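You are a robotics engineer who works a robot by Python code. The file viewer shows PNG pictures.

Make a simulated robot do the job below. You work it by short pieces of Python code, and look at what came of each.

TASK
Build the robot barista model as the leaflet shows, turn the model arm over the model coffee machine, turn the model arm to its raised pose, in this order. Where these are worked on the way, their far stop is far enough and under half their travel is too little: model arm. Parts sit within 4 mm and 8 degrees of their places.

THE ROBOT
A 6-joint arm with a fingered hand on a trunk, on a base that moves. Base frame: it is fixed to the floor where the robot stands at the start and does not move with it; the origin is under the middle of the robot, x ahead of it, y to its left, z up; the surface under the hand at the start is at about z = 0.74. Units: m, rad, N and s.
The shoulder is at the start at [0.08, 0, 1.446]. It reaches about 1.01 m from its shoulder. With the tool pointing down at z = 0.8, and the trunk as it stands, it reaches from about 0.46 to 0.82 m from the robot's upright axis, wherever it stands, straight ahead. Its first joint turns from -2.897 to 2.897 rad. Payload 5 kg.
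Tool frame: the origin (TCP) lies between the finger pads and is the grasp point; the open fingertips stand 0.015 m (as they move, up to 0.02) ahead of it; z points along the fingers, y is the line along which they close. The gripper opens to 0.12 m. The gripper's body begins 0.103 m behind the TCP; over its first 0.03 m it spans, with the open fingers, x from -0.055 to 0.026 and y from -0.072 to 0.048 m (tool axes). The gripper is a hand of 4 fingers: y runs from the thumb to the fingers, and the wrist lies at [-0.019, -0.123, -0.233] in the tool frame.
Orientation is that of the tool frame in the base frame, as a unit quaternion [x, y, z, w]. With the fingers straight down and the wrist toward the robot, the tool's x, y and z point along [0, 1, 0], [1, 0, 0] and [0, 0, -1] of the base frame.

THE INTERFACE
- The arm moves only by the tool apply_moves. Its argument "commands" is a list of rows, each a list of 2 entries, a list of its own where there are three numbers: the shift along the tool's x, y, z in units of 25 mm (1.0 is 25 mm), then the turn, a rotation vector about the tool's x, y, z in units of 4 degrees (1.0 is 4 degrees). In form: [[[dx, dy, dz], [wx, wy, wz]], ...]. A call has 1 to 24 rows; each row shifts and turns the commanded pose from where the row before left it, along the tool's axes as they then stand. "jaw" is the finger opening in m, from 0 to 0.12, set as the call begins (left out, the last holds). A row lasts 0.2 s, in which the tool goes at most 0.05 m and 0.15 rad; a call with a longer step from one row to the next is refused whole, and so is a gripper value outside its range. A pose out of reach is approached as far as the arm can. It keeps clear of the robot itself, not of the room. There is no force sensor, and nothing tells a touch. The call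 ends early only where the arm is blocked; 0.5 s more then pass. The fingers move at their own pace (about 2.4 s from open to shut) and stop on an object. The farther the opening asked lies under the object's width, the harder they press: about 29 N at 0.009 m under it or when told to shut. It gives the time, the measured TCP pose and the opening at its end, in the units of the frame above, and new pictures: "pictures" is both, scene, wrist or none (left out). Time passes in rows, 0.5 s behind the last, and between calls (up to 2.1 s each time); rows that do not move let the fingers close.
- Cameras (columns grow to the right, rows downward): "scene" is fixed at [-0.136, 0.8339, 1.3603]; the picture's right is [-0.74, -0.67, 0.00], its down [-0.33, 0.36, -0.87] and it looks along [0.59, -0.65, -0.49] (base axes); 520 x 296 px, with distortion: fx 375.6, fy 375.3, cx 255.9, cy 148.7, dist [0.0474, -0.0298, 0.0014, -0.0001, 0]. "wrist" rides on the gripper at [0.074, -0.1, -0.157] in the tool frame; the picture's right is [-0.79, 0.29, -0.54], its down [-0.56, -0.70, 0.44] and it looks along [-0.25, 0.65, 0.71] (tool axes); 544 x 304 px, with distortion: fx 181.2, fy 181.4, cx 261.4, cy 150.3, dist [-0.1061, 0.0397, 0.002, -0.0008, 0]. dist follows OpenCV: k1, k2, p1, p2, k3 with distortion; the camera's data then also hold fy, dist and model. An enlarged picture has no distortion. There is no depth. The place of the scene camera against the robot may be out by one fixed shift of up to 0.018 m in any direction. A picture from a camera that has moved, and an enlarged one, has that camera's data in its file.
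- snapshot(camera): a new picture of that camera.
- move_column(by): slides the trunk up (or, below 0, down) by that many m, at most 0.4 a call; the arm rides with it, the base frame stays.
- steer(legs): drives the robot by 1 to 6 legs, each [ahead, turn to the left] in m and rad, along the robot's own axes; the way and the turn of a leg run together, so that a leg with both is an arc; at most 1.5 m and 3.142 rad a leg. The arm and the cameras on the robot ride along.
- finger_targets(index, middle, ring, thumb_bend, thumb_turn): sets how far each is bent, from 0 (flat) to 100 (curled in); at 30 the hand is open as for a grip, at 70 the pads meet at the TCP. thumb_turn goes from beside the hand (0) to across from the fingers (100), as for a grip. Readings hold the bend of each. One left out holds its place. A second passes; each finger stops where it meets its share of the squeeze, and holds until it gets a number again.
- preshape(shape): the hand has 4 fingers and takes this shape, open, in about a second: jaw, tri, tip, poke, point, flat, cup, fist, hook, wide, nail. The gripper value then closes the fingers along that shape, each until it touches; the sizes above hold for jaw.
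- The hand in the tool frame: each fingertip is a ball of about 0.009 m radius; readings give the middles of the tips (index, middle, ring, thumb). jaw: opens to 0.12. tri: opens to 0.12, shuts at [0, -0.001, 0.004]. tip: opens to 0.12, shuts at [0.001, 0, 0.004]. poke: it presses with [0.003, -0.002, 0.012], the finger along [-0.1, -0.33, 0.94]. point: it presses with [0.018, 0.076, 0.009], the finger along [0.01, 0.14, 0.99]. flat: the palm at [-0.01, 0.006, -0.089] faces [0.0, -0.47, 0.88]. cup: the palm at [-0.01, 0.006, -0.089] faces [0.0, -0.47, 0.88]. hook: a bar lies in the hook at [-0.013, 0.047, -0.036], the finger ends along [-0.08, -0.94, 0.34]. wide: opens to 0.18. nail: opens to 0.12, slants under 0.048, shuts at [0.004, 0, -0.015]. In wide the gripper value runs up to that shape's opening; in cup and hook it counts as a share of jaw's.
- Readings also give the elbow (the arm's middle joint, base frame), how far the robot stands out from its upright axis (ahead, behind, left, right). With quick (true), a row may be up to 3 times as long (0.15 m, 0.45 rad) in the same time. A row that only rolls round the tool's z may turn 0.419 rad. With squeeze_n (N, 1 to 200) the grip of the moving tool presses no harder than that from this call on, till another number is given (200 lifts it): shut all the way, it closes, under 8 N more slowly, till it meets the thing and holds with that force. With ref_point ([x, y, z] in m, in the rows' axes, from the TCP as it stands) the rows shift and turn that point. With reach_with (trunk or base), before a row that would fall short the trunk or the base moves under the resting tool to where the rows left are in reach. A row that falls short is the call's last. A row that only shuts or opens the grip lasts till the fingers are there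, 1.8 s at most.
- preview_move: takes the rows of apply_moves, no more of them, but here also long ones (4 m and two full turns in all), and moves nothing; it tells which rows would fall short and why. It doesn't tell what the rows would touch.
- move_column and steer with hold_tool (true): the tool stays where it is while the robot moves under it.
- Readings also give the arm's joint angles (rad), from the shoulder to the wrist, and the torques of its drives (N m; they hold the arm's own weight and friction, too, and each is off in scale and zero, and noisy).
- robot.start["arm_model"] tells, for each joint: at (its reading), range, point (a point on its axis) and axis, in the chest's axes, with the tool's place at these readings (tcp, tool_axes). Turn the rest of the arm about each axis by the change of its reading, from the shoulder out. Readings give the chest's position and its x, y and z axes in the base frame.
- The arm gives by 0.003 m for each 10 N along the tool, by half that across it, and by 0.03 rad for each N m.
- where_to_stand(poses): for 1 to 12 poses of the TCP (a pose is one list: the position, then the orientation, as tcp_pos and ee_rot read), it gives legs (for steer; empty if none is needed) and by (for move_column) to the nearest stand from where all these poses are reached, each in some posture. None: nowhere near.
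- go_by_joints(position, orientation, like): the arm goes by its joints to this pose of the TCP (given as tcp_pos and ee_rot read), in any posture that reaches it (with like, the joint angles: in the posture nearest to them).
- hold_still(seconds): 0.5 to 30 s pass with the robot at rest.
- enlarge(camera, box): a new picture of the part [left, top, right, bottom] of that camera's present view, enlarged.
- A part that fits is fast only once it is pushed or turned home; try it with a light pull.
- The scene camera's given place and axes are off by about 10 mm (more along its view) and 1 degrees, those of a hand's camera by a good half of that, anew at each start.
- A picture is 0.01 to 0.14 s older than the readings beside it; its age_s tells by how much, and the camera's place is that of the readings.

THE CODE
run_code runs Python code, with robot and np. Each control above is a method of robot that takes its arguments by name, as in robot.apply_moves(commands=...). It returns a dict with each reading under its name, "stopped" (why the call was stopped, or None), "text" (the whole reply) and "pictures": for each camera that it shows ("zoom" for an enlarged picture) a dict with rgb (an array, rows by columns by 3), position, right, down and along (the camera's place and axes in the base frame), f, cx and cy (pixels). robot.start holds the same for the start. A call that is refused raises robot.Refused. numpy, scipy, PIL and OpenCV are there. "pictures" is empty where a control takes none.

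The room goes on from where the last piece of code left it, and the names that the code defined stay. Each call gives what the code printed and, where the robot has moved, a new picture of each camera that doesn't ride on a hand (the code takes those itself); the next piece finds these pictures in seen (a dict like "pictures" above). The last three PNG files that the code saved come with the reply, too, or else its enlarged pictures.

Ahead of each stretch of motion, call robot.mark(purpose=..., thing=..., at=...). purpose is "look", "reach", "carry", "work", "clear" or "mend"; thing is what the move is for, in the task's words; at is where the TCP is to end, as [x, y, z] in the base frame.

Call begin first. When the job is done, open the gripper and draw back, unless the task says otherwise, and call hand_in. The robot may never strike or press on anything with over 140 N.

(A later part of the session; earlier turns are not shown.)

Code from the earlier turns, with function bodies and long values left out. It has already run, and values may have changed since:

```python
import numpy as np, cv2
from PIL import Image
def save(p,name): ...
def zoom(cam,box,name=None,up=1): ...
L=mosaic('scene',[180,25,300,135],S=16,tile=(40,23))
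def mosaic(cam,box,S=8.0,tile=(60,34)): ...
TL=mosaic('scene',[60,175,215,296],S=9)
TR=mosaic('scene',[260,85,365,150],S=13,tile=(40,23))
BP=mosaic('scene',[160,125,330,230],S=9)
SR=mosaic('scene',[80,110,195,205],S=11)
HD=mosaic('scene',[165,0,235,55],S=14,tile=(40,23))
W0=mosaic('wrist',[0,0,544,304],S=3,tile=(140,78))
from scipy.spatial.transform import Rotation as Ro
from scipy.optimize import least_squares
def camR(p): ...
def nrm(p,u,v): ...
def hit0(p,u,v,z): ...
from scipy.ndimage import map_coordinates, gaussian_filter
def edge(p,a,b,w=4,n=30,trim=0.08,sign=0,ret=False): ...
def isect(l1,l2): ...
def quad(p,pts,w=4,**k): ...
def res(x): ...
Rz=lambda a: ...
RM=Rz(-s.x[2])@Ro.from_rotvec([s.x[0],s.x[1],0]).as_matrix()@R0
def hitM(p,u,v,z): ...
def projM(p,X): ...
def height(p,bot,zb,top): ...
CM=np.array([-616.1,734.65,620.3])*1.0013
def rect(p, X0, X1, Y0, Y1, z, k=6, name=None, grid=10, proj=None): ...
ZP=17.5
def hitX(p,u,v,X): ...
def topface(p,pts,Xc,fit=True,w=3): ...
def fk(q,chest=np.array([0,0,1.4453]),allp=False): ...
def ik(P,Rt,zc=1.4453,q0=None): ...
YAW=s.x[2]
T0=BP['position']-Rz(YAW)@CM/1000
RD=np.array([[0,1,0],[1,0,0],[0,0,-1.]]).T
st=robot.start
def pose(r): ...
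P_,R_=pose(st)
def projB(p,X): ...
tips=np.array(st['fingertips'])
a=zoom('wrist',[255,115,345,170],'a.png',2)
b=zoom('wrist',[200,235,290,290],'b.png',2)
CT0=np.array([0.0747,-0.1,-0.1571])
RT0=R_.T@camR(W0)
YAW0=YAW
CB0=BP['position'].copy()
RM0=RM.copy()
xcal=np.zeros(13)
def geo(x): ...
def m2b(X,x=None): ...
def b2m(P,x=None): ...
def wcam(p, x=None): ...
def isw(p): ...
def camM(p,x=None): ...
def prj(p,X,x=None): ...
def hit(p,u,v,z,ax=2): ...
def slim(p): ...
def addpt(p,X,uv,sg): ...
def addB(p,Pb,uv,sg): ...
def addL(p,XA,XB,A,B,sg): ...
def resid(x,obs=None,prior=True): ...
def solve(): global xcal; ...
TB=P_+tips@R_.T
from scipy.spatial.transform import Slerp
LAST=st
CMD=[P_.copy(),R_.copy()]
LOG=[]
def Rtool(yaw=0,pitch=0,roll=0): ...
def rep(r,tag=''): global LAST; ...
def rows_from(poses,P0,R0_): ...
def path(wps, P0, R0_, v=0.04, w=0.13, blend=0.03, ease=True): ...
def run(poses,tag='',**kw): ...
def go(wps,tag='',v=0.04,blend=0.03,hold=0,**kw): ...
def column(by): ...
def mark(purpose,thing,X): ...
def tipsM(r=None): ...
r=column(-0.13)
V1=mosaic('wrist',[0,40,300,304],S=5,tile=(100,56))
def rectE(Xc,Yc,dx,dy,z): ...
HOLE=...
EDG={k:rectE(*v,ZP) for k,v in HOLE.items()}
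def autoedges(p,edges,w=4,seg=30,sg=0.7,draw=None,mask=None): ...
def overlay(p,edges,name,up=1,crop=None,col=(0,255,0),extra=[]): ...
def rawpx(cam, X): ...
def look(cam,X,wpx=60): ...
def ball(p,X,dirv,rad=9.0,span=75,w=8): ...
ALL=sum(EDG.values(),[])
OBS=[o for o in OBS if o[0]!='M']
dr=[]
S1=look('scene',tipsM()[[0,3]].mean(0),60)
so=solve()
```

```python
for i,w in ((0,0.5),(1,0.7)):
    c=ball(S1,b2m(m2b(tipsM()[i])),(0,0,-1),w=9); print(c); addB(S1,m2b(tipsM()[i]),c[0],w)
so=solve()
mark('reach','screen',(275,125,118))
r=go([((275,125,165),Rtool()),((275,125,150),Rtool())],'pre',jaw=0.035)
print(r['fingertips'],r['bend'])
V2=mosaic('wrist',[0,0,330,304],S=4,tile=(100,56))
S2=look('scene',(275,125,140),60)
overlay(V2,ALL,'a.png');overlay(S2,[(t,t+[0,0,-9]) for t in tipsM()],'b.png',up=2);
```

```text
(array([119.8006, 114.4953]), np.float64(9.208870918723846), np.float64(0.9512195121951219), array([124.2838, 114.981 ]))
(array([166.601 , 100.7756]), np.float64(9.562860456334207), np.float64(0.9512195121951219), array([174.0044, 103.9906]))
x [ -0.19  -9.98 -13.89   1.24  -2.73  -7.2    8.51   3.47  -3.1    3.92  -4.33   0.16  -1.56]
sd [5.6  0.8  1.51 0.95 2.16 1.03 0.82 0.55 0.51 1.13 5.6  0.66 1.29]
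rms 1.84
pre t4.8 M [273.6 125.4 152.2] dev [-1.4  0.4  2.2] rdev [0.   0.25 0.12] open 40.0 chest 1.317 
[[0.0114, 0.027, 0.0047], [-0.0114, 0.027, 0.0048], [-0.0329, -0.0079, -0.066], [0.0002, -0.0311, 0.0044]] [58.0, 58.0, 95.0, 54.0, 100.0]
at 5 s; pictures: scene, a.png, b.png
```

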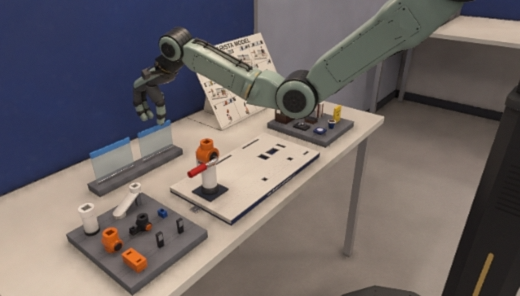

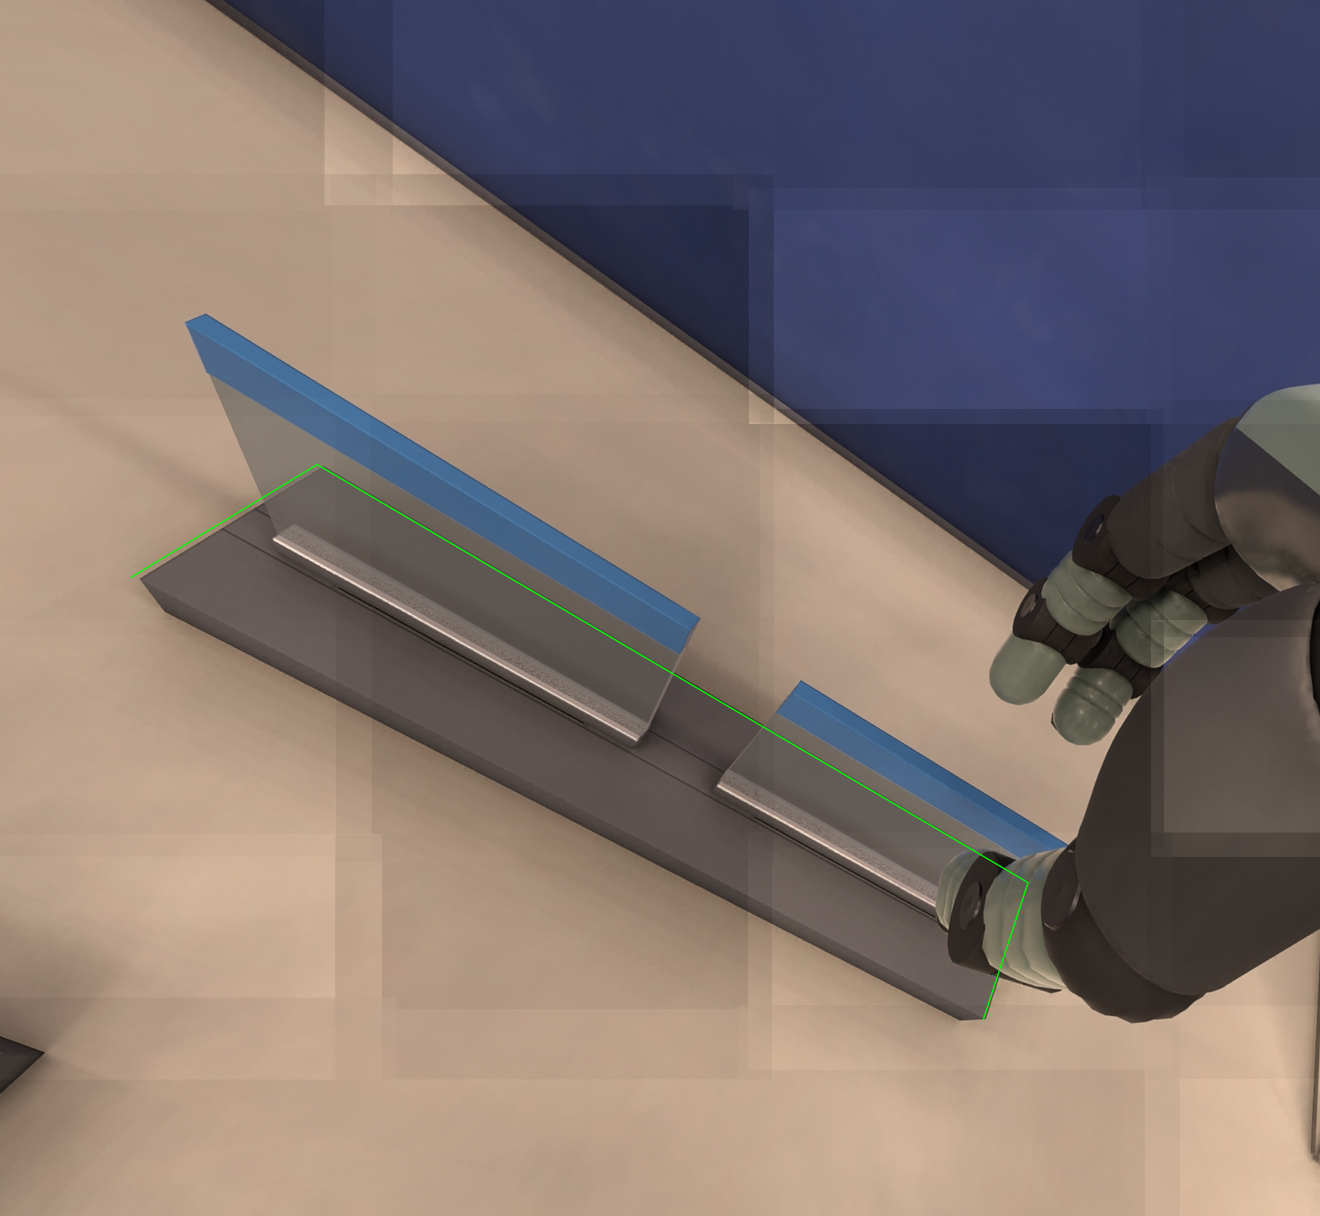

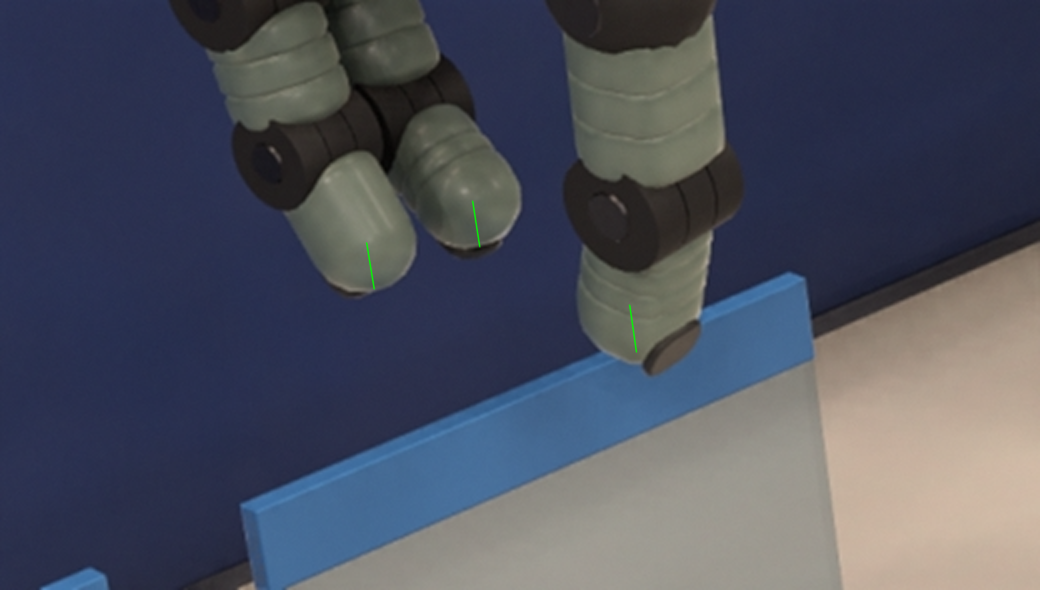

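```python
PAR={}; 
def par(n,v,sd): 
    if n not in PAR: PAR[n]=[float(v),float(v),float(sd)]   # value, prior mean, prior sd
Rm_,T_,sc_,ct_,rt_=geo(xcal)
par('yaw',(YAW0)*1e3,20)
for i,k in enumerate('xyz'):
    par('T'+k,T_[i]*1e3,25); par('C'+k,CM[i],10); par('cr'+k,0,3); par('h'+k,0,7); par('hr'+k,0,10)
    PAR['h'+k][0]=xcal[5+i]; PAR['hr'+k][0]=xcal[8+i]
for k,sd in (('sf',2),('scx',2),('scy',2),('wf',3),('wcx',3),('wcy',3)): par(k,0,sd)
par('zP',17.5,1);par('zT',22,1);par('z0',0,0.01)
ED={}
def addrect(name,X0,X1,Y0,Y1,z,sd=1.5,sides='bflr'):
    for k,v in (('f',X0),('b',X1),('r',Y0),('l',Y1)): par(name+'.'+k,v,sd)
    n=lambda k:name+'.'+k
    E={'b':((n('b'),n('l'),z),(n('b'),n('r'),z)),'f':((n('f'),n('l'),z),(n('f'),n('r'),z)),'l':((n('f'),n('l'),z),(n('b'),n('l'),z)),'r':((n('f'),n('r'),z),(n('b'),n('r'),z))}
    for k in sides: ED[name+'_'+k+'_'+z]=E[k]
addrect('plate',-115,115,-215,215,'zP'); addrect('plate',-115,115,-215,215,'z0',sides='fl'); PAR['plate.f'][2]=PAR['plate.l'][2]=0.01
for k,(x,y,dx,dy) in HOLE.items(): addrect(k,x-dx/2,x+dx/2,y-dy/2,y+dy/2,'zP')
addrect('rack',247,303,50.5,349.7,'zT');addrect('rack',247,303,50.5,349.7,'z0',sides='fl')
addrect('TL',-100,150,280,490,'zT');addrect('TL',-100,150,280,490,'z0',sides='fl')
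addrect('TR',-100,150,-489,-279,'zT');addrect('TR',-100,150,-489,-279,'z0',sides='fl')
par('zS',122,2); addrect('s1',272.5,277.5,214.6,334.6,'zS',sides='blr'); addrect('s2',272.5,277.5,65,185,'zS',sides='blr')
VIEWS=[]   # wrist views: tool poses
def G(): return {k:v[0] for k,v in PAR.items()}
rv=lambda v:cv2.Rodrigues(np.array(v,float))[0]
def m2b(X,g=None):
    g=g or G(); return np.array(X,float)@Rz(g['yaw']/1e3).T/1e3+np.array([g['Tx'],g['Ty'],g['Tz']])/1e3
def b2m(P,g=None):
    g=g or G(); return (np.array(P,float)*1e3-np.array([g['Tx'],g['Ty'],g['Tz']]))@Rz(g['yaw']/1e3)
def geo(x=None): return (Rz(PAR['yaw'][0]/1e3),)
def toolM(P,Rt,g,vid=None):
    Pm=b2m(P,g); Rm=Rz(g['yaw']/1e3).T@Rt
    if vid is not None and ('v%d.0'%vid) in g:
        e=[g['v%d.%d'%(vid,i)] for i in range(6)]; Pm=Pm+e[:3]; Rm=rv(np.array(e[3:])/1e3)@Rm
    return Pm,Rm
def camM(p,g=None):
    g=g or G()
    if not isw(p): return np.array([g['Cx'],g['Cy'],g['Cz']]),rv(np.array([g['crx'],g['cry'],g['crz']])/1e3)@RM0
    Rt=camR(p)@RT0.T; P=p['position']-Rt@CT0
    Pm,Rm=toolM(P,Rt,g,p.get('vid'))
    return Pm+Rm@(CT0*1e3+[g['hx'],g['hy'],g['hz']]),Rm@rv(np.array([g['hrx'],g['hry'],g['hrz']])/1e3)@RT0
def intr(p,g):
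    k='w' if isw(p) else 's'; return p['f']*(1+g[k+'f']/1e3),p['cx']+p['f']*g[k+'cx']/1e3,p['cy']+p['f']*g[k+'cy']/1e3
def prj(p,X,g=None):
    g=g or G(); C,Rr=camM(p,g); f,cx,cy=intr(p,g); c=(np.atleast_2d(X)-C)@Rr; return np.stack([c[:,0]/c[:,2]*f+cx,c[:,1]/c[:,2]*f+cy],1)
def ray(p,u,v):
    g=G(); C,Rr=camM(p,g); f,cx,cy=intr(p,g); d=Rr@np.array([(u-cx)/f,(v-cy)/f,1]); return C,d/np.linalg.norm(d)
def hit(p,u,v,z,ax=2):
    C,d=ray(p,u,v); return C+d*(z-C[ax])/d[ax]
def rawpx(cam,X):
    g=G()
    if cam=='scene': C,Rr=camM(BP,g); f,cx,cy,d=375.6,255.9,148.7,[0.0474,-0.0298,0.0014,-0.0001,0]
    else:
        P,Rt=pose(LAST); C,Rr=camM(dict(position=P+Rt@CT0,right=Rt@RT0[:,0],down=Rt@RT0[:,1],along=Rt@RT0[:,2]),g); f,cx,cy,d=181.2,261.4,150.3,[-0.1061,0.0397,0.002,-0.0008,0]
    c=(np.atleast_2d(X)-C)@Rr
    return cv2.projectPoints(c.reshape(-1,1,3),np.zeros(3),np.zeros(3),np.array([[f,0,cx],[0,f,cy],[0,0,1]]),np.array(d))[0].reshape(-1,2)
def newview(*ps):
    vid=len(VIEWS); VIEWS.append(LAST)
    for i in range(6): par('v%d.%d'%(vid,i),0,0.25 if i<3 else 0.8)
    for p in ps: p['vid']=vid
    return vid
def E3(name,g=None):
    g=g or G(); return [np.array([g[k] for k in e]) for e in ED[name]]
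LO={}; PO=[]  # line obs per picture key; tip obs
def match(key,p,names=None,w=3,seg=25,sg=0.5,mask=None,draw=None,mincon=22):
    out=[]; H,W=p['rgb'].shape[:2]; g=G(); C,Rr=camM(p,g)
    for nm in (names or ED):
        A,B=E3(nm,g); k=max(1,int(round(np.linalg.norm(B-A)/seg))); got=[]
        for i in range(k):
            a3=A+(B-A)*i/k;b3=A+(B-A)*(i+1)/k
            if min((a3-C)@Rr[:,2],(b3-C)@Rr[:,2])<20: continue
            a,b=prj(p,[a3,b3],g)
            if min(*a,*b)<12 or max(a[0],b[0])>W-12 or max(a[1],b[1])>H-12 or np.linalg.norm(a-b)<14: continue
            if mask and (mask(a) or mask(b)): continue
            try: e=edge(p,a,b,w=w,n=12,trim=0.2)
            except Exception: continue
            d=(e[1]-e[0])/np.linalg.norm(e[1]-e[0]); d0=(b-a)/np.linalg.norm(b-a); ang=abs(d[0]*d0[1]-d[1]*d0[0])
            m=(e[0]+e[1])/2; nn=np.array([-d[1],d[0]]); gg=lambda q:p['_g'][int(np.clip(q[1],0,H-1)),int(np.clip(q[0],0,W-1))]
            if e[2]<0.25 and e[3]>=10 and ang<0.04 and np.linalg.norm(gg(m+2.5*nn)-gg(m-2.5*nn))>mincon and np.linalg.norm(m-(a+b)/2)<w-0.5:
                got.append(m)
                if draw is not None: draw.append((e[0],e[1]))
        out+=[(nm,m,sg*max(1,np.sqrt(len(got)/3))) for m in got]
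    LO[key]=(slim(p),out); return len(out)
def addtip(p,r,i,uv,sgmm=0.7): PO.append((slim(p),pose(r),np.array(r['fingertips'][i]),np.array(uv,float),sgmm))
def resid(x,names,detail=False):
    g=dict(zip(names,x)); out=[]; det={}
    for key,(p,ob) in LO.items():
        if not ob: continue
        X=np.array([[g[k] for k in e] for nm,_,_ in ob for e in ED[nm]]); C,Rr=camM(p,g); f,cx,cy=intr(p,g)
        c=(X-C)@Rr; n=np.cross(c[0::2],c[1::2]); n/=np.linalg.norm(n[:,:2],axis=1)[:,None]
        uv=np.array([o[1] for o in ob]); rr=(n[:,0]*(uv[:,0]-cx)+n[:,1]*(uv[:,1]-cy)+n[:,2]*f)/np.array([o[2] for o in ob]); out.append(rr); det[key]=rr
    for j,(p,(P,Rt),t,uv,sg) in enumerate(PO):
        Pm,Rm=toolM(P,Rt,g,p.get('vid')); X=Pm+Rm@t*1e3; C,_=camM(p,g); rr=(prj(p,X,g)[0]-uv)/p['f']*np.linalg.norm(X-C)/sg; out.append(rr); det['tip%d'%j]=rr*sg
    if detail: return det
    return np.concatenate(out)
def solve(show=True):
    names=list(PAR); x0=np.array([PAR[k][0] for k in names]); mu=np.array([PAR[k][1] for k in names]); sd=np.array([PAR[k][2] for k in names]); x=x0.copy()
    for it in range(8):
        r=resid(x,names)
        if it<3:
            J=np.zeros((len(r),len(x)))
            for i in range(len(x)):
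                y=x.copy();y[i]+=0.05; J[:,i]=(resid(y,names)-r)/0.05
        wt=1/(1+(r/(2.0 if it>1 else 6))**2); Hh=J.T@(J*wt[:,None])+np.diag(1/sd**2); x=x-np.linalg.solve(Hh,J.T@(wt*r)+(x-mu)/sd**2)
    cov=np.sqrt(np.diag(np.linalg.inv(Hh)))
    for k,v in zip(names,x): PAR[k][0]=float(v)
    if show:
        print(' '.join('%s=%.2f(%.2f)'%(k,v,c) for k,v,c in zip(names,x,cov) if '.' not in k))
        d=resid(x,names,True); print({k:(len(v),round(float(np.median(np.abs(v))),2)) for k,v in d.items() if not k.startswith('tip')}); print('tips',np.round([v for k,v in d.items() if k.startswith('tip')],1).tolist())
def showgeo():
    g=G(); 
    for n in sorted({k.split('.')[0] for k in PAR if k.endswith('.f')}): print(n,'X %.2f Y %.2f  dX %.2f dY %.2f'%((g[n+'.f']+g[n+'.b'])/2,(g[n+'.l']+g[n+'.r'])/2,g[n+'.b']-g[n+'.f'],g[n+'.l']-g[n+'.r']))
for p in (W0,V1,V2): newview(p)
a['vid']=b['vid']=0; HD['vid']=0; S1['vid']=1; S2['vid']=2
r1=LOG[1][1]; r2=LOG[2][1]
for i,uv in enumerate([(238,513),(322,503),(394,459),(707,601)]): addtip(HD,st,i,uv)
for i,uv in enumerate([(178,343),(320,447),(477,523)]): addtip(a,st,i,np.array(uv)/2)
addtip(S1,r1,0,(119.7,114.4));addtip(S1,r1,1,(166.7,101))
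addtip(S2,r2,0,(183,122.5));addtip(S2,r2,1,(235,99.5));addtip(S2,r2,3,(316,153.5),1.0)
addtip(V2,r2,0,(1019,676));addtip(V2,r2,1,(1082,716));addtip(V1,r1,0,(1325,522));addtip(V1,r1,1,(1394,570))
MK={'W0':(W0,lambda a:a[0]>640 and a[1]<860),'V1':(V1,lambda a:a[0]>1080 and a[1]<1240),'V2':(V2,lambda a:a[0]>925 and a[1]<1030)}
for it,w in enumerate((7,3)):
    for k,p in (('BP',BP),('TL',TL),('TR',TR),('SR',SR)): match(k,p,w=3,sg=0.7)
    for k,(p,m) in MK.items(): match(k,p,w=w,sg=0.5,mask=m,names=[n for n in ED if not n.endswith('l_z0')])
    solve()
showgeo()
```

```text
yaw=51.04(2.90) Tx=510.88(0.85) Cx=-616.62(1.40) crx=0.16(1.30) hx=-3.65(0.77) hrx=-1.30(2.32) Ty=121.81(1.02) Cy=735.86(1.23) cry=0.38(1.21) hy=9.11(0.97) hry=-0.22(1.27) Tz=739.90(0.58) Cz=621.53(1.24) crz=-0.19(1.09) hz=2.43(1.01) hrz=2.44(2.83) sf=0.05(1.59) scx=-0.07(1.52) scy=0.07(1.54) wf=-0.18(2.11) wcx=-2.26(1.93) wcy=-1.66(2.09) zP=17.53(0.11) zT=21.63(0.08) z0=0.00(0.01) zS=122.23(0.26)
{'BP': (136, 0.06), 'TL': (69, 0.12), 'TR': (46, 0.11), 'SR': (58, 0.16), 'W0': (83, 0.22), 'V1': (68, 0.2), 'V2': (26, 0.18)}
tips [[0.3, 1.0], [-1.0, -0.9], [-0.7, 0.5], [0.5, -0.2], [0.2, 0.2], [0.2, -0.8], [-0.0, -0.6], [0.5, 0.0], [1.4, 0.9], [-0.2, -0.7], [0.1, 0.0], [-0.5, -0.7], [-0.8, -0.3], [-1.0, 0.2], [1.4, -0.0], [0.1, 1.0]]
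yaw=50.98(2.69) Tx=510.77(0.84) Cx=-616.43(1.39) crx=0.01(1.28) hx=-3.79(0.68) hrx=-0.82(2.27) Ty=121.91(1.01) Cy=735.78(1.27) cry=0.17(1.20) hy=9.22(0.96) hry=-0.06(1.24) Tz=739.96(0.58) Cz=621.43(1.24) crz=0.04(1.10) hz=2.49(0.99) hrz=2.48(2.64) sf=-0.10(1.61) scx=-0.40(1.51) scy=-0.18(1.52) wf=-0.81(2.06) wcx=-2.22(1.90) wcy=-1.33(1.97) zP=17.53(0.11) zT=21.66(0.08) z0=0.00(0.01) zS=122.20(0.25)
{'BP': (136, 0.06), 'TL': (67, 0.22), 'TR': (46, 0.12), 'SR': (59, 0.2), 'W0': (79, 0.17), 'V1': (70, 0.19), 'V2': (30, 0.13)}
tips [[0.3, 1.0], [-1.0, -0.9], [-0.7, 0.5], [0.5, -0.2], [0.2, 0.2], [0.2, -0.8], [-0.0, -0.7], [0.5, 0.1], [1.4, 0.9], [-0.1, -0.7], [0.1, 0.0], [-0.4, -0.7], [-0.9, -0.4], [-1.0, 0.2], [1.4, -0.1], [0.1, 0.9]]
TL X 25.58 Y 384.65  dX 250.52 dY 209.85
TR X 25.31 Y -383.87  dX 250.32 dY 209.85
card X -68.98 Y 19.38  dX 15.82 dY 15.99
carton X -61.06 Y -120.10  dX 17.89 dY 17.91
drip X 10.83 Y -78.30  dX 36.04 dY 23.81
mach X 10.93 Y -125.20  dX 28.06 dY 43.85
plate X 0.13 Y 0.12  dX 230.26 dY 429.76
rack X 275.32 Y 199.89  dX 56.28 dY 299.85
s1 X 274.86 Y 274.64  dX 4.72 dY 119.86
s2 X 274.83 Y 124.92  dX 4.66 dY 119.85
sign X -80.94 Y -181.94  dX 8.82 dY 28.08
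slotL X 98.44 Y 20.17  dX 9.90 dY 84.79
slotR X 98.66 Y -119.71  dX 9.34 dY 84.58
tank X 10.89 Y -172.06  dX 35.88 dY 13.97
at 5 s; pictures: none, as the robot has not moved
```

```python
def now():
    r=robot.snapshot(camera='wrist'); return r
r=now(); print([k for k in r]); 
p=r['pictures']['wrist']; print(b2m(p['position']-camR(p)@RT0.T@CT0))
def sync():
    P,Rr=pose(LAST); CMD[0],CMD[1]=P.copy(),Rr.copy()
sync()
r=go([((275.3,125,118),Rtool())],'down',v=0.02)
r=run([tuple(CMD)],'close',jaw=0.0)
print(r['fingertips'],r['bend']); print(tipsM())
def boxE(c,d,R=np.eye(3)):
    c=np.array(c,float);d=np.array(d,float)/2; V=[np.array([i,j,k]) for i in(-1,1) for j in(-1,1) for k in(-1,1)]
    return [(c+R@(u*d),c+R@(v*d)) for n,u in enumerate(V) for v in V[n+1:] if np.abs(u-v).sum()==2]
def screenE(c):  # c: bottom centre (seat level)
    c=np.array(c,float); return boxE(c+[0,0,92.3],(4.7,120,16))+boxE(c+[0,0,4],(8,120,8))
def two(X,edges,ws=60,ww=150,name='a.png',Xw=None):
    s_=look('scene',X,ws); w_=look('wrist',X if Xw is None else Xw,ww)
    A=overlay(s_,edges,None,up=1.5);B=overlay(w_,edges,None,up=1.5); h=max(A.shape[0],B.shape[0])
    pad=lambda I:np.pad(I,((0,h-I.shape[0]),(0,0),(0,0)))
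    Image.fromarray(np.hstack([pad(A),pad(B)])).save(name); return s_,w_
Sg,Wg=two((275,125,75),screenE((274.85,124.9,21.7)),ws=90,ww=170)
```

```text
['stopped', 'text', 'taken', 'pictures']
[274.2892 123.6166 152.6625]
down t5.9 M [276.  123.2 115.4] dev [ 0.7 -1.8 -2.6] rdev [ 0.4  -0.25 -0.17] open 34.3 chest 1.317 
close t8.0 M [276.  123.4 115.3] dev [ 0.7 -1.6 -2.7] rdev [ 0.4  -0.25 -0.  ] open 0.0 chest 1.317 
[[0.0097, 0.0087, 0.0041], [-0.0099, 0.0091, 0.0043], [-0.0335, -0.0084, -0.0716], [0.0006, -0.0077, 0.0025]] [70.0, 70.0, 98.0, 71.0, 100.0]
[[284.6982 133.1165 111.3479]
 [285.098  113.5184 111.0132]
 [267.2612  89.3923 186.6691]
 [268.2908 124.0071 112.812 ]]
at 8 s; pictures: scene, a.png
```

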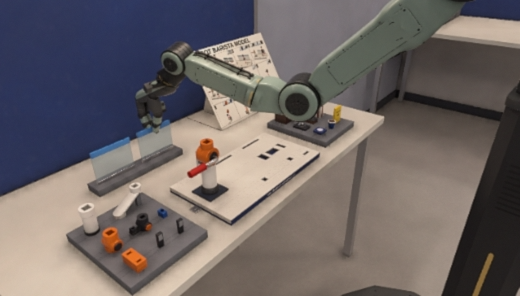

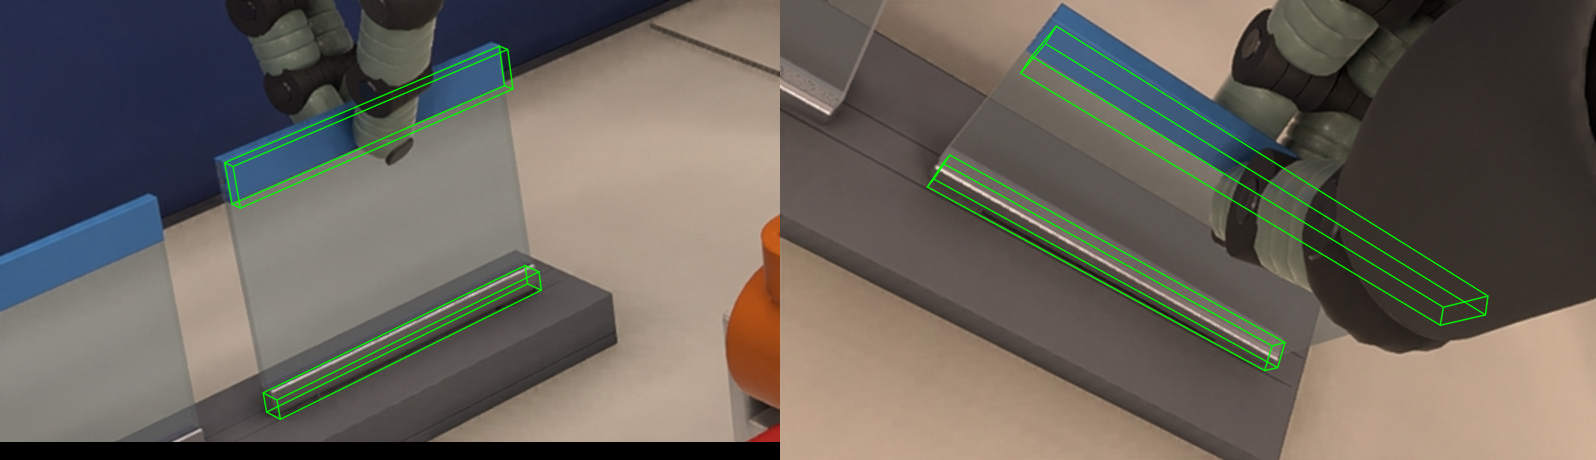

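```python
print('leaflet',hit(L,419*1.6,1050*1.6,0),hit(L,1066*1.6,722*1.6,0))
# restore the un-synced commanded pose
Pm,Rm_=pose(LOG[2][1]); CMD[0]=CMD[0]-(Pm-LOG[2][2]); CMD[1]=(Rm_@LOG[2][3].T).T@CMD[1]
rep(LAST,'chk')
Xg=b2m(CMD[0]); Rg=CMD[1].copy()
mark('carry','screen',(98.7,-120,113))
off=Xg-np.array([274.85,124.9,21.7]); print(off)
r=go([(Xg+[0,0,25],Rg)],'lift',v=0.012)
r=go([(Xg+[-20,-20,38],Rg),(np.array([98.7,-119.8,17.5+28])+off,Rg),(np.array([98.7,-119.8,17.5+20])+off,Rg)],'carry',v=0.04,blend=0.015)
Sg,Wg=two((99,-120,85),screenE((98.7,-119.8,37.5))+EDG['slotR'],ws=80,ww=170)
```

```text
leaflet [ 270.671  -161.3524    0.    ] [ 269.758  -582.4592    0.    ]
chk t8.0 M [276.  123.4 115.3] dev [-0.8 -1.3 -0.4] rdev [ 0.4  -0.    0.12] open 0.0 chest 1.317 
[ 1.8863 -0.2482 94.0617]
lift t9.2 M [276.7 124.6 142.1] dev [ 0.  -0.1  1.4] rdev [ 0.39 -0.16  0.04] open 0.0 chest 1.317 
carry t11.5 M [ 101.8 -119.   133. ] dev [1.2 1.  1.5] rdev [ 0.15 -0.08  0.04] open 0.0 chest 1.317
at 11 s; pictures: scene, a.png
```

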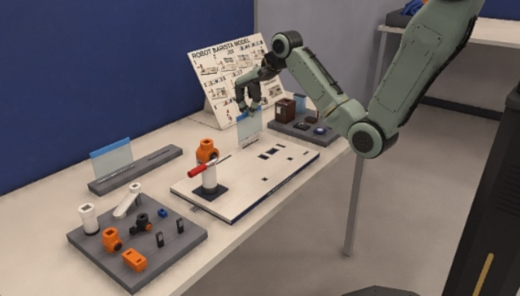

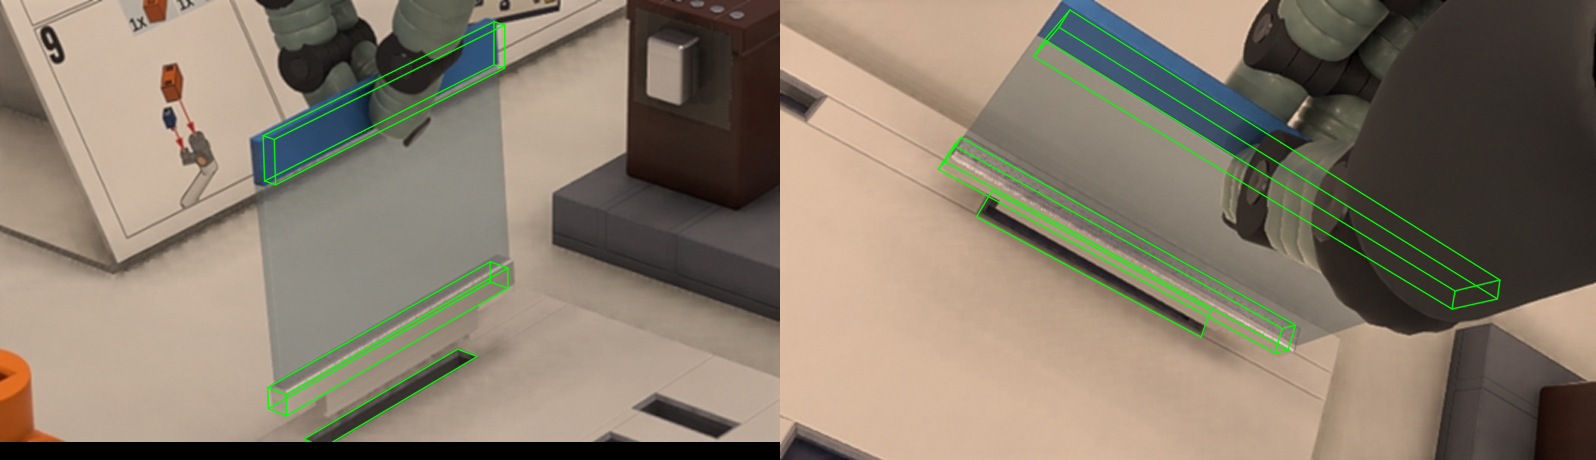

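```python
def calview(key,mask=None,names=None,box=[0,60,420,304]):
    V=mosaic('wrist',box,S=4,tile=(100,56)); newview(V); dr=[]
    m=mask or (lambda a:False)
    nm=[n for n in (names or ED) if not n.endswith('l_z0')]
    match(key,V,w=5,mask=m,names=nm); solve(False); match(key,V,w=3,mask=m,names=nm,draw=dr); solve(); return V,dr
for k in list(ED):
    if k.startswith('s2'): ED['_'+k]=ED[k]
live=lambda:[n for n in ED if not n.startswith(('_','s2','s1'))]
V3,dr=calview('V3',names=live())
im=overlay(V3,[],None,extra=dr); Image.fromarray(im).resize((1260,732)).save('a.png')
Sa=look('scene',(99,-120,30),50); Wa=look('wrist',(99,-120,30),110)
overlay(Sa,[],'b.png',up=2);overlay(Wa,[],'c.png',up=2);
```

```text
yaw=53.38(1.43) Tx=511.40(0.69) Cx=-616.58(1.35) crx=0.10(1.26) hx=-4.31(0.63) hrx=-2.05(1.40) Ty=121.07(0.62) Cy=734.91(1.25) cry=0.01(1.18) hy=9.48(0.76) hry=0.71(1.01) Tz=740.06(0.54) Cz=620.93(1.21) crz=-0.39(1.07) hz=3.09(0.81) hrz=-0.42(1.39) sf=-0.46(1.61) scx=0.60(1.48) scy=-0.20(1.50) wf=-0.88(1.81) wcx=-2.68(1.71) wcy=-2.84(1.77) zP=17.52(0.10) zT=21.65(0.07) z0=0.00(0.01) zS=122.26(0.23)
{'BP': (136, 0.09), 'TL': (67, 0.2), 'TR': (46, 0.21), 'SR': (59, 0.22), 'W0': (79, 0.15), 'V1': (70, 0.21), 'V2': (30, 0.15), 'V3': (46, 0.25)}
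tips [[0.4, 1.0], [-0.9, -0.9], [-0.5, 0.5], [0.4, -0.1], [0.3, 0.1], [0.3, -0.8], [0.1, -0.6], [0.6, 0.0], [1.6, 0.9], [-0.1, -0.6], [0.1, 0.2], [-0.5, -0.6], [-0.9, -0.4], [-1.0, 0.2], [1.4, -0.2], [0.2, 0.9]]
at 11 s; pictures: a.png, b.png, c.png
```

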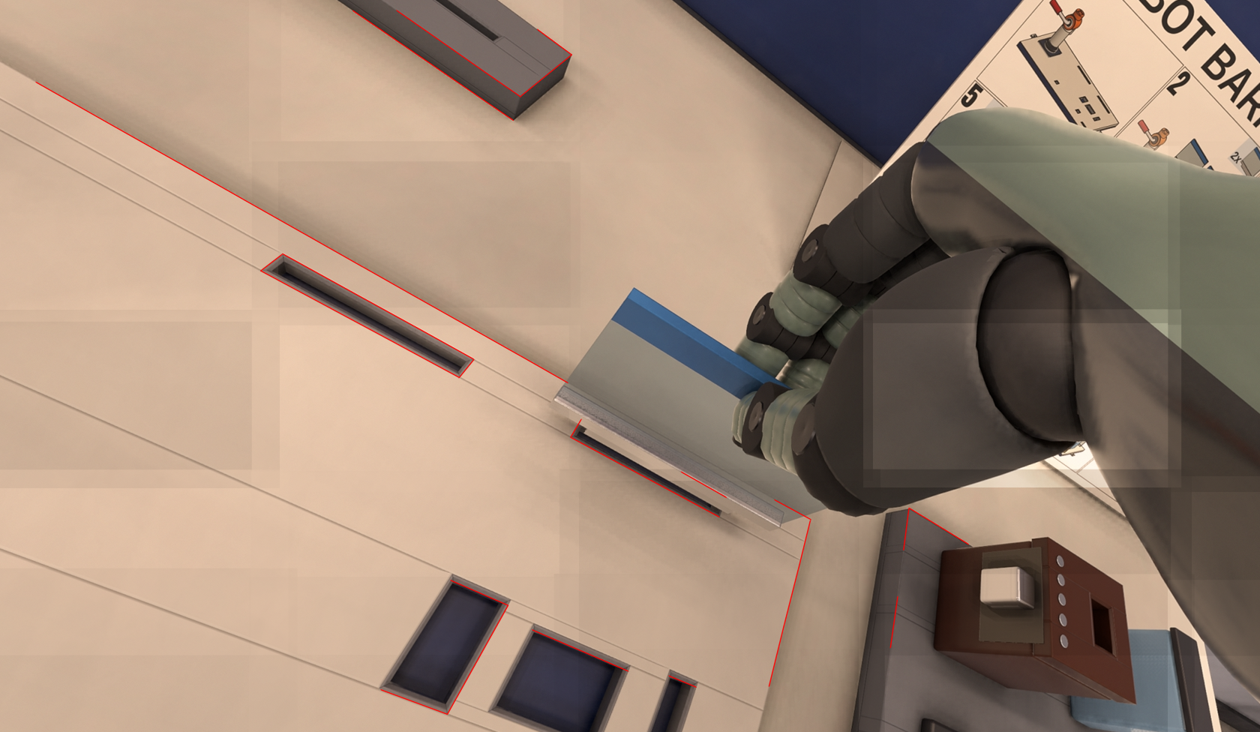

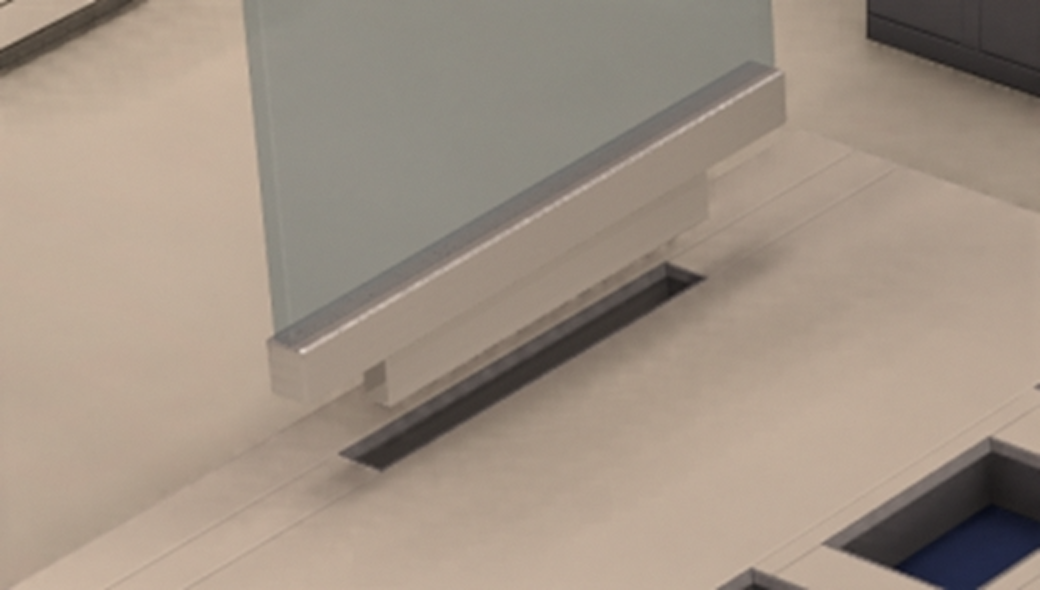

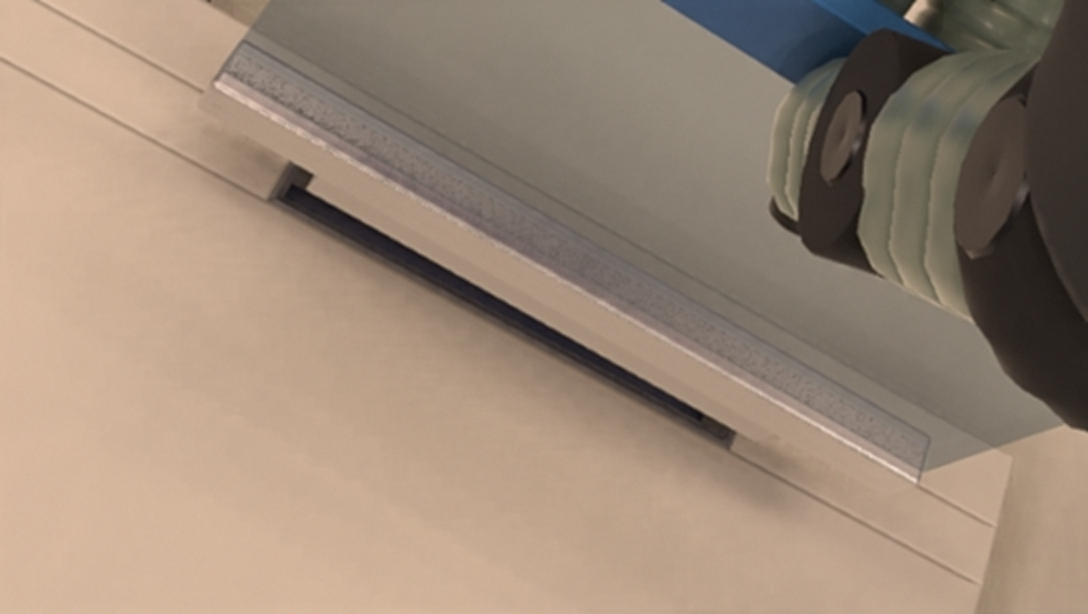

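```python
def tri(p1,uv1,p2,uv2,up=2):
    f=lambda uv:(np.array(uv,float)+0.5)/up-0.5
    C1,d1=ray(p1,*f(uv1));C2,d2=ray(p2,*f(uv2)); t=np.linalg.lstsq(np.stack([d1,-d2],1),C2-C1,rcond=None)[0]
    A=C1+d1*t[0];B=C2+d2*t[1]; return ((A+B)/2).round(1),round(float(np.linalg.norm(A-B)),1)
Wa['vid']=3
for n,s_,w_ in [('rail FL',(302,352),(216,80)),('rail FR',(784,73),(919,482)),('rail BL',(270,341),(245,39)),('tab FL',(388,406),(305,190)),('tab FR',(709,216),(735,430)),('slot FL',(382,471),(269,199)),('slot FR',(707,278),(731,448))]: print(n,*tri(Sa,s_,Wa,w_))
print('top L',*tri(Sg,(251,139),V3,(634/0.75*1.5,288/0.75*1.5),1.5))
rep(LAST)
```

```text
rail FL [ 95.4 -60.5  46. ] 1.1
rail FR [  93.  -180.1   48.5] 0.9
rail BL [102.3 -60.8  45.6] 1.1
tab FL [ 94.6 -80.4  28. ] 0.2
tab FR [  91.4 -156.4   32. ] 2.9
slot FL [ 94.3 -77.8  17.4] 0.6
slot FR [  94.7 -162.2   16.9] 0.0
top L [105.1 -57.9 136.1] 0.9
 t11.5 M [ 100.9 -118.4  132.9] dev [1.2 1.  1.5] rdev [ 0.15 -0.08  0.04] open 0.0 chest 1.317
at 11 s; pictures: none, as the robot has not moved
```

```python
def corrected(Xp,rerr,Xt):
    # commanded tool pose that takes part point Xp (now) to Xt and undoes the part's rotation error (deg, M axes)
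    Rm=geo()[0]; P,Rr=pose(LAST); Q=Ro.from_rotvec(-np.radians(rerr)).as_matrix()
    return np.array(Xt,float)+Q@(b2m(P)-np.array(Xp,float)), Rm@Q@Rm.T@Rr
Xp=np.array([97.1,-120.7,29.2])
Pm,Rr=pose(LAST); inhand=(geo()[0].T@Rr).T@(Xp-b2m(Pm))
def partpt(): P,Rr=pose(LAST); return b2m(P)+geo()[0].T@Rr@inhand
Xc,Rc=corrected(Xp,(-1.4,2.4,-1.15),(98.8,-120,20.5))
r=go([(Xc,Rc)],'align',v=0.005,hold=1); print(partpt())
Sg,Wg=two((99,-120,35),screenE(partpt()+[0,0,10])+boxE(partpt()+[0,0,5],(5,80,10)),ws=60,ww=130)
```

```text
align t12.5 M [  99.6 -118.2  124.7] dev [1.4 2.1 0.4] rdev [-0.17  0.09 -0.18] open 0.0 chest 1.317 
[ 100.011  -118.2349   20.9054]
at 13 s; pictures: scene, a.png
```

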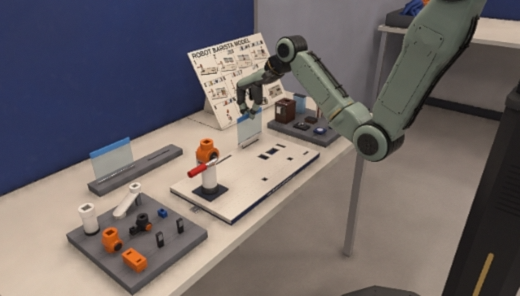

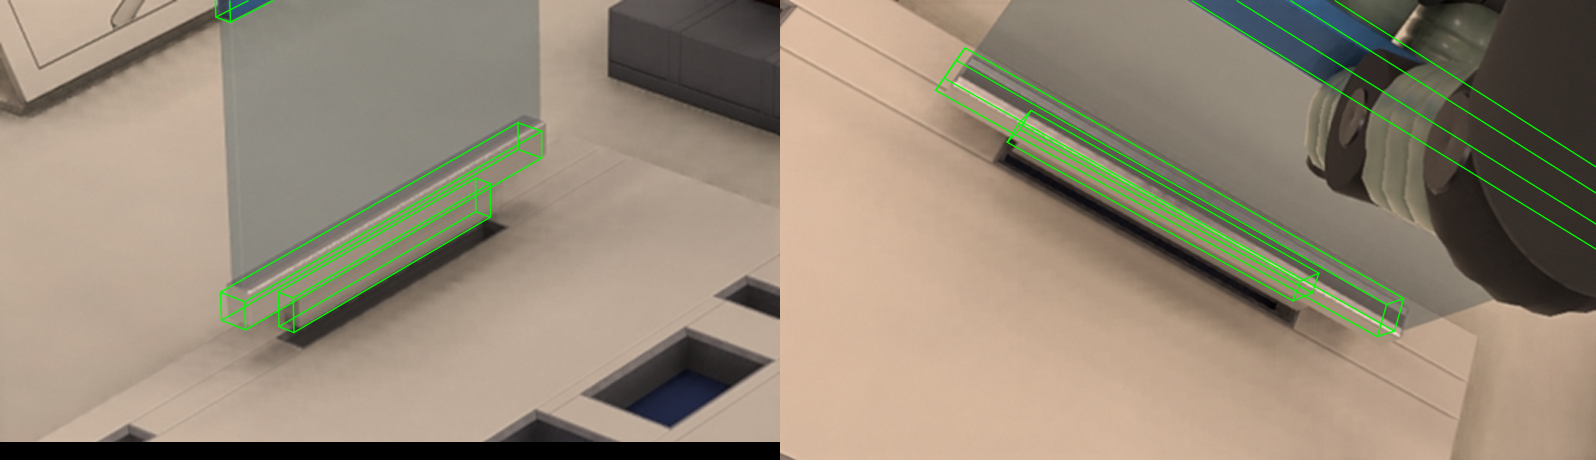

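```python
def restpose():
    p=zoom('wrist',[200,100,300,156]); Rt=camR(p)@RT0.T; return p['position']-Rt@CT0,Rt
P,Rr=restpose(); print(b2m(P),np.degrees(Ro.from_matrix(Rr@pose(LAST)[1].T).as_rotvec()))
def pair(X,ws=50,ww=110,edges=[],Xw=None):
    s_=look('scene',X,ws); w_=look('wrist',X if Xw is None else Xw,ww)
    A=overlay(s_,edges,None,up=2);B=overlay(w_,edges,None,up=2)
    Image.fromarray(A).save('a.png');Image.fromarray(B).save('b.png'); return s_,w_
Sa,Wa=pair((99,-120,30))
for t,r,P,Rr in LOG[2:]:
    q,e=ik(P,Rr,r['chest position'][2],np.array(r['joint angles'])); print(t,((np.array(r['joint angles'])-q)*1e3).round(1),r['joint torques'],r['chest position'])
```

```text
[  98.5777 -121.0192  125.0976] [0.0946 0.1354 0.0115]
pre [  0.5   0.7   0.    6.9   2.8 -11.8  -4. ] [0.43, 31.7, 0.43, 7.86, -0.24, 1.02, 0.13] [0.0006, 0.0, 1.3167]
down [ 4.6 -4.   0.   1.7  5.7  9.5  0.9] [-0.77, 31.3, -0.22, 8.52, -0.31, 1.15, 0.3] [0.0008, 0.0002, 1.3167]
close [ 2.6 -4.   0.   1.7  5.7 11.5  0.9] [-0.86, 32.22, 0.12, 8.82, -0.38, 1.06, 0.14] [0.0007, 0.0002, 1.3167]
chk [ 2.3 -3.4  0.   8.9  8.8  0.1 -3.1] [-0.86, 32.22, 0.12, 8.82, -0.38, 1.06, 0.14] [0.0007, 0.0002, 1.3167]
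lift [ 2.3 -0.8  0.   8.9  8.  -0.8 -1.7] [-0.58, 31.91, -0.04, 7.63, -0.3, 1.11, 0.04] [0.0008, 0.0003, 1.3167]
carry [-0.   1.6  0.   3.2  3.  -1.7  0.4] [-1.11, 19.59, 1.13, 7.04, 0.25, 1.15, 0.16] [0.0009, 0.0003, 1.3167]
 [-0.   1.6  0.   3.2  3.  -1.7  0.4] [-1.11, 19.59, 1.13, 7.04, 0.25, 1.15, 0.16] [0.0009, 0.0003, 1.3167]
align [-2.5  3.7  0.   2.3 -4.3 -5.1  2. ] [-0.12, 17.43, 0.59, 6.65, 0.34, 1.28, -0.01] [0.0009, 0.0001, 1.3167]
at 13 s; pictures: a.png, b.png
```

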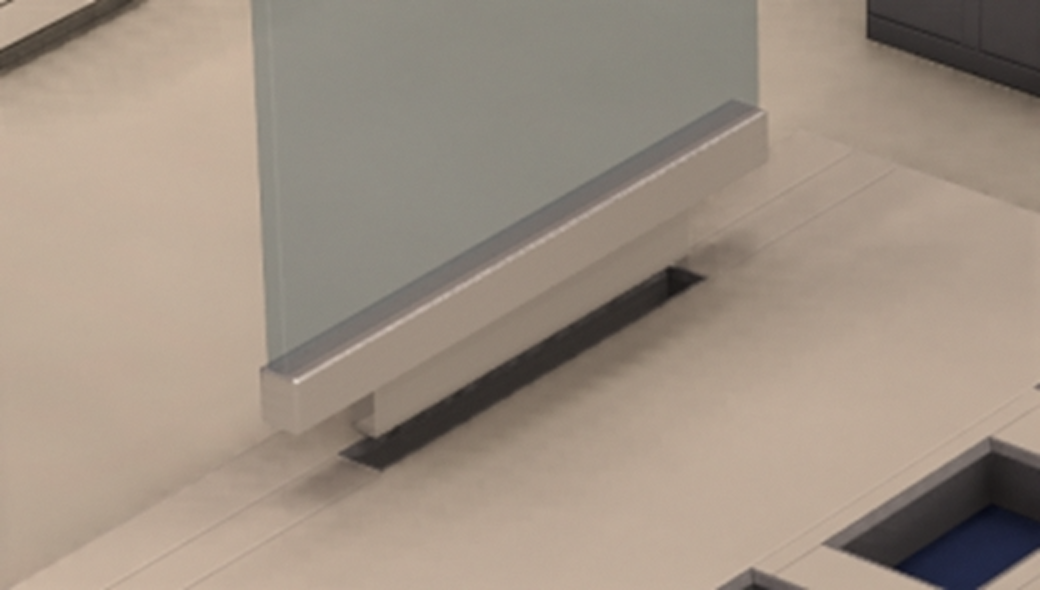

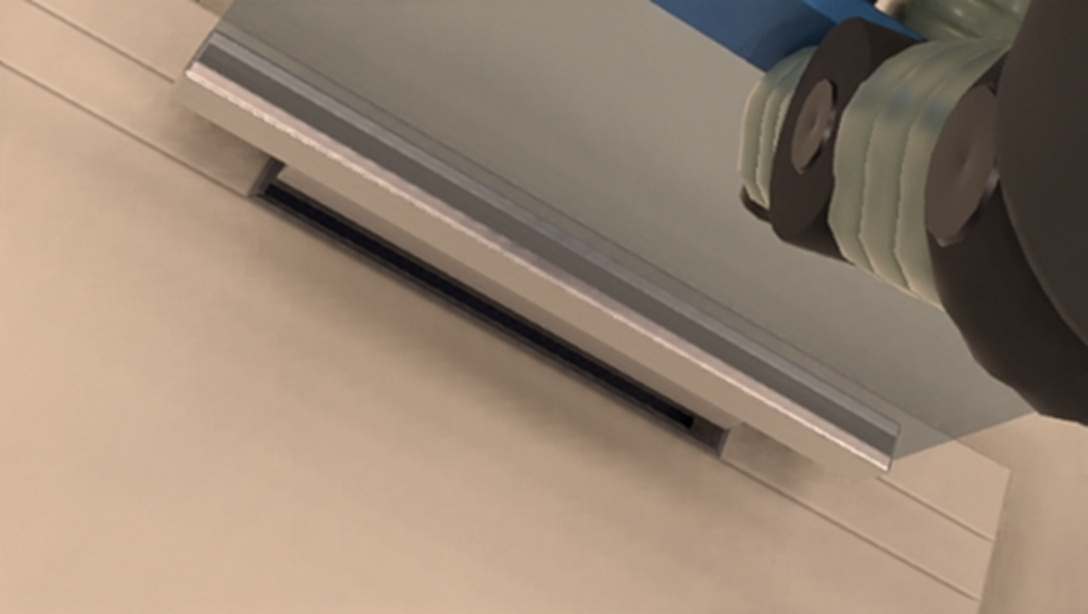

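```python
def ppose(p): Rt=camR(p)@RT0.T; return p['position']-Rt@CT0,Rt
PO=[(p,ppose(V2) if p.get('vid')==2 else ps,t,uv,sg) for p,ps,t,uv,sg in PO]
solve(); print({k:round(v[0],2) for k,v in PAR.items() if k.startswith('v')})
def rest(tag='rest'):
    global LAST
    P,Rr=restpose(); r=dict(LAST); r['tcp_pos']=list(P); r['ee_rot']=list(Ro.from_matrix(Rr).as_quat()); return rep(r,tag)
rest()
for n,s_,w_ in [('rail FL',(297,381),(187,73)),('rail FR',(766,111),(888,470)),('rail BL',(263,369),(215,30)),('tab FL',(377,437),(274,181)),('slot FL',(382,471),(247,195)),('slot FR',(707,278),(723,456))]: print(n,*tri(Sa,s_,Wa,w_))
```

```text
yaw=53.76(1.43) Tx=512.10(0.67) Cx=-616.56(1.35) crx=0.18(1.26) hx=-5.30(0.61) hrx=-1.92(1.40) Ty=120.09(0.60) Cy=734.81(1.25) cry=0.03(1.18) hy=10.05(0.74) hry=0.73(1.01) Tz=739.94(0.54) Cz=620.84(1.21) crz=-0.40(1.07) hz=3.36(0.81) hrz=-0.76(1.39) sf=-0.41(1.61) scx=0.64(1.48) scy=-0.12(1.50) wf=-0.82(1.81) wcx=-2.60(1.71) wcy=-2.44(1.77) zP=17.51(0.10) zT=21.64(0.07) z0=0.00(0.01) zS=122.25(0.23)
{'BP': (136, 0.09), 'TL': (67, 0.2), 'TR': (46, 0.22), 'SR': (59, 0.21), 'W0': (79, 0.15), 'V1': (70, 0.22), 'V2': (30, 0.18), 'V3': (46, 0.24)}
tips [[0.2, 1.0], [-1.1, -0.9], [-0.7, 0.5], [0.2, -0.1], [-0.4, -0.1], [-0.3, -0.9], [-0.5, -0.7], [0.3, 0.2], [1.3, 1.0], [0.4, -1.1], [0.7, -0.3], [-0.1, -1.1], [0.3, -0.2], [0.2, 0.4], [0.7, -0.3], [-0.5, 0.8]]
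{'v0.0': 0.2, 'v0.1': -0.07, 'v0.2': 0.26, 'v0.3': 0.38, 'v0.4': -0.67, 'v0.5': 0.44, 'v1.0': 0.12, 'v1.1': 0.01, 'v1.2': 0.07, 'v1.3': -0.3, 'v1.4': -0.19, 'v1.5': -1.36, 'v2.0': -0.1, 'v2.1': 0.18, 'v2.2': -0.07, 'v2.3': 0.04, 'v2.4': 0.2, 'v2.5': 0.52, 'v3.0': -0.23, 'v3.1': -0.12, 'v3.2': -0.25, 'v3.3': -0.18, 'v3.4': 0.54, 'v3.5': 0.26}
rest t12.5 M [  97.9 -120.   125.2] dev [ 0.3 -0.8  0.8] rdev [-0.07  0.22 -0.17] open 0.0 chest 1.317 
rail FL [ 95.6 -60.5  40.5] 0.6
rail FR [  94.6 -178.5   41.6] 0.5
rail BL [102.6 -60.4  40.3] 0.5
tab FL [ 95.7 -79.6  22.1] 1.0
slot FL [ 93.6 -77.8  17.4] 0.6
slot FR [  94.  -162.3   17. ] 1.3
at 13 s; pictures: 225_zoom.png
```

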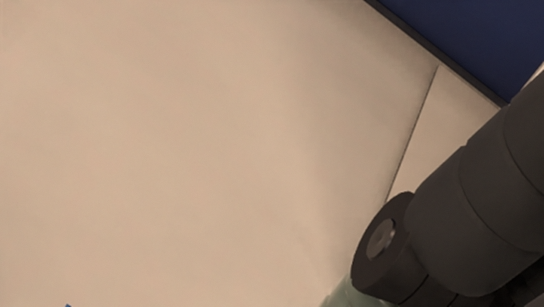

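```python
def rel(d,tag='',v=0.005,hold=0,**kw):
    go([(b2m(CMD[0])+np.array(d,float),CMD[1])],tag,v=v,hold=hold,**kw); print('   tq',LAST['joint torques'],'tips',np.array(LAST['fingertips'])[[0,1,3]].mul if False else (np.array(LAST['fingertips'])[[0,1,3]]*1e3).round(1).tolist()); return rest()
mark('work','screen',(98,-120,105))
rel((0,0,-20),'insert',v=0.005)
Sg,Wg=two((99,-120,60),screenE((98.7,-119.8,17.5)),ws=70,ww=150)
```

```text
insert t13.7 M [  97.6 -119.6  112.1] dev [ 0.  -0.4  7.6] rdev [-0.1  -0.31 -0.18] open 0.0 chest 1.317 
   tq [0.39, 14.55, 0.86, 3.56, -0.19, 0.75, 0.04] tips [[10.2, 8.4, 5.3], [-11.6, 7.5, 3.8], [0.6, -7.7, 2.5]]
rest t13.7 M [  97.7 -119.6  111.4] dev [ 0.2 -0.3  7. ] rdev [-0.04 -0.21 -0.11] open 0.0 chest 1.317
at 14 s; pictures: scene, a.png
```

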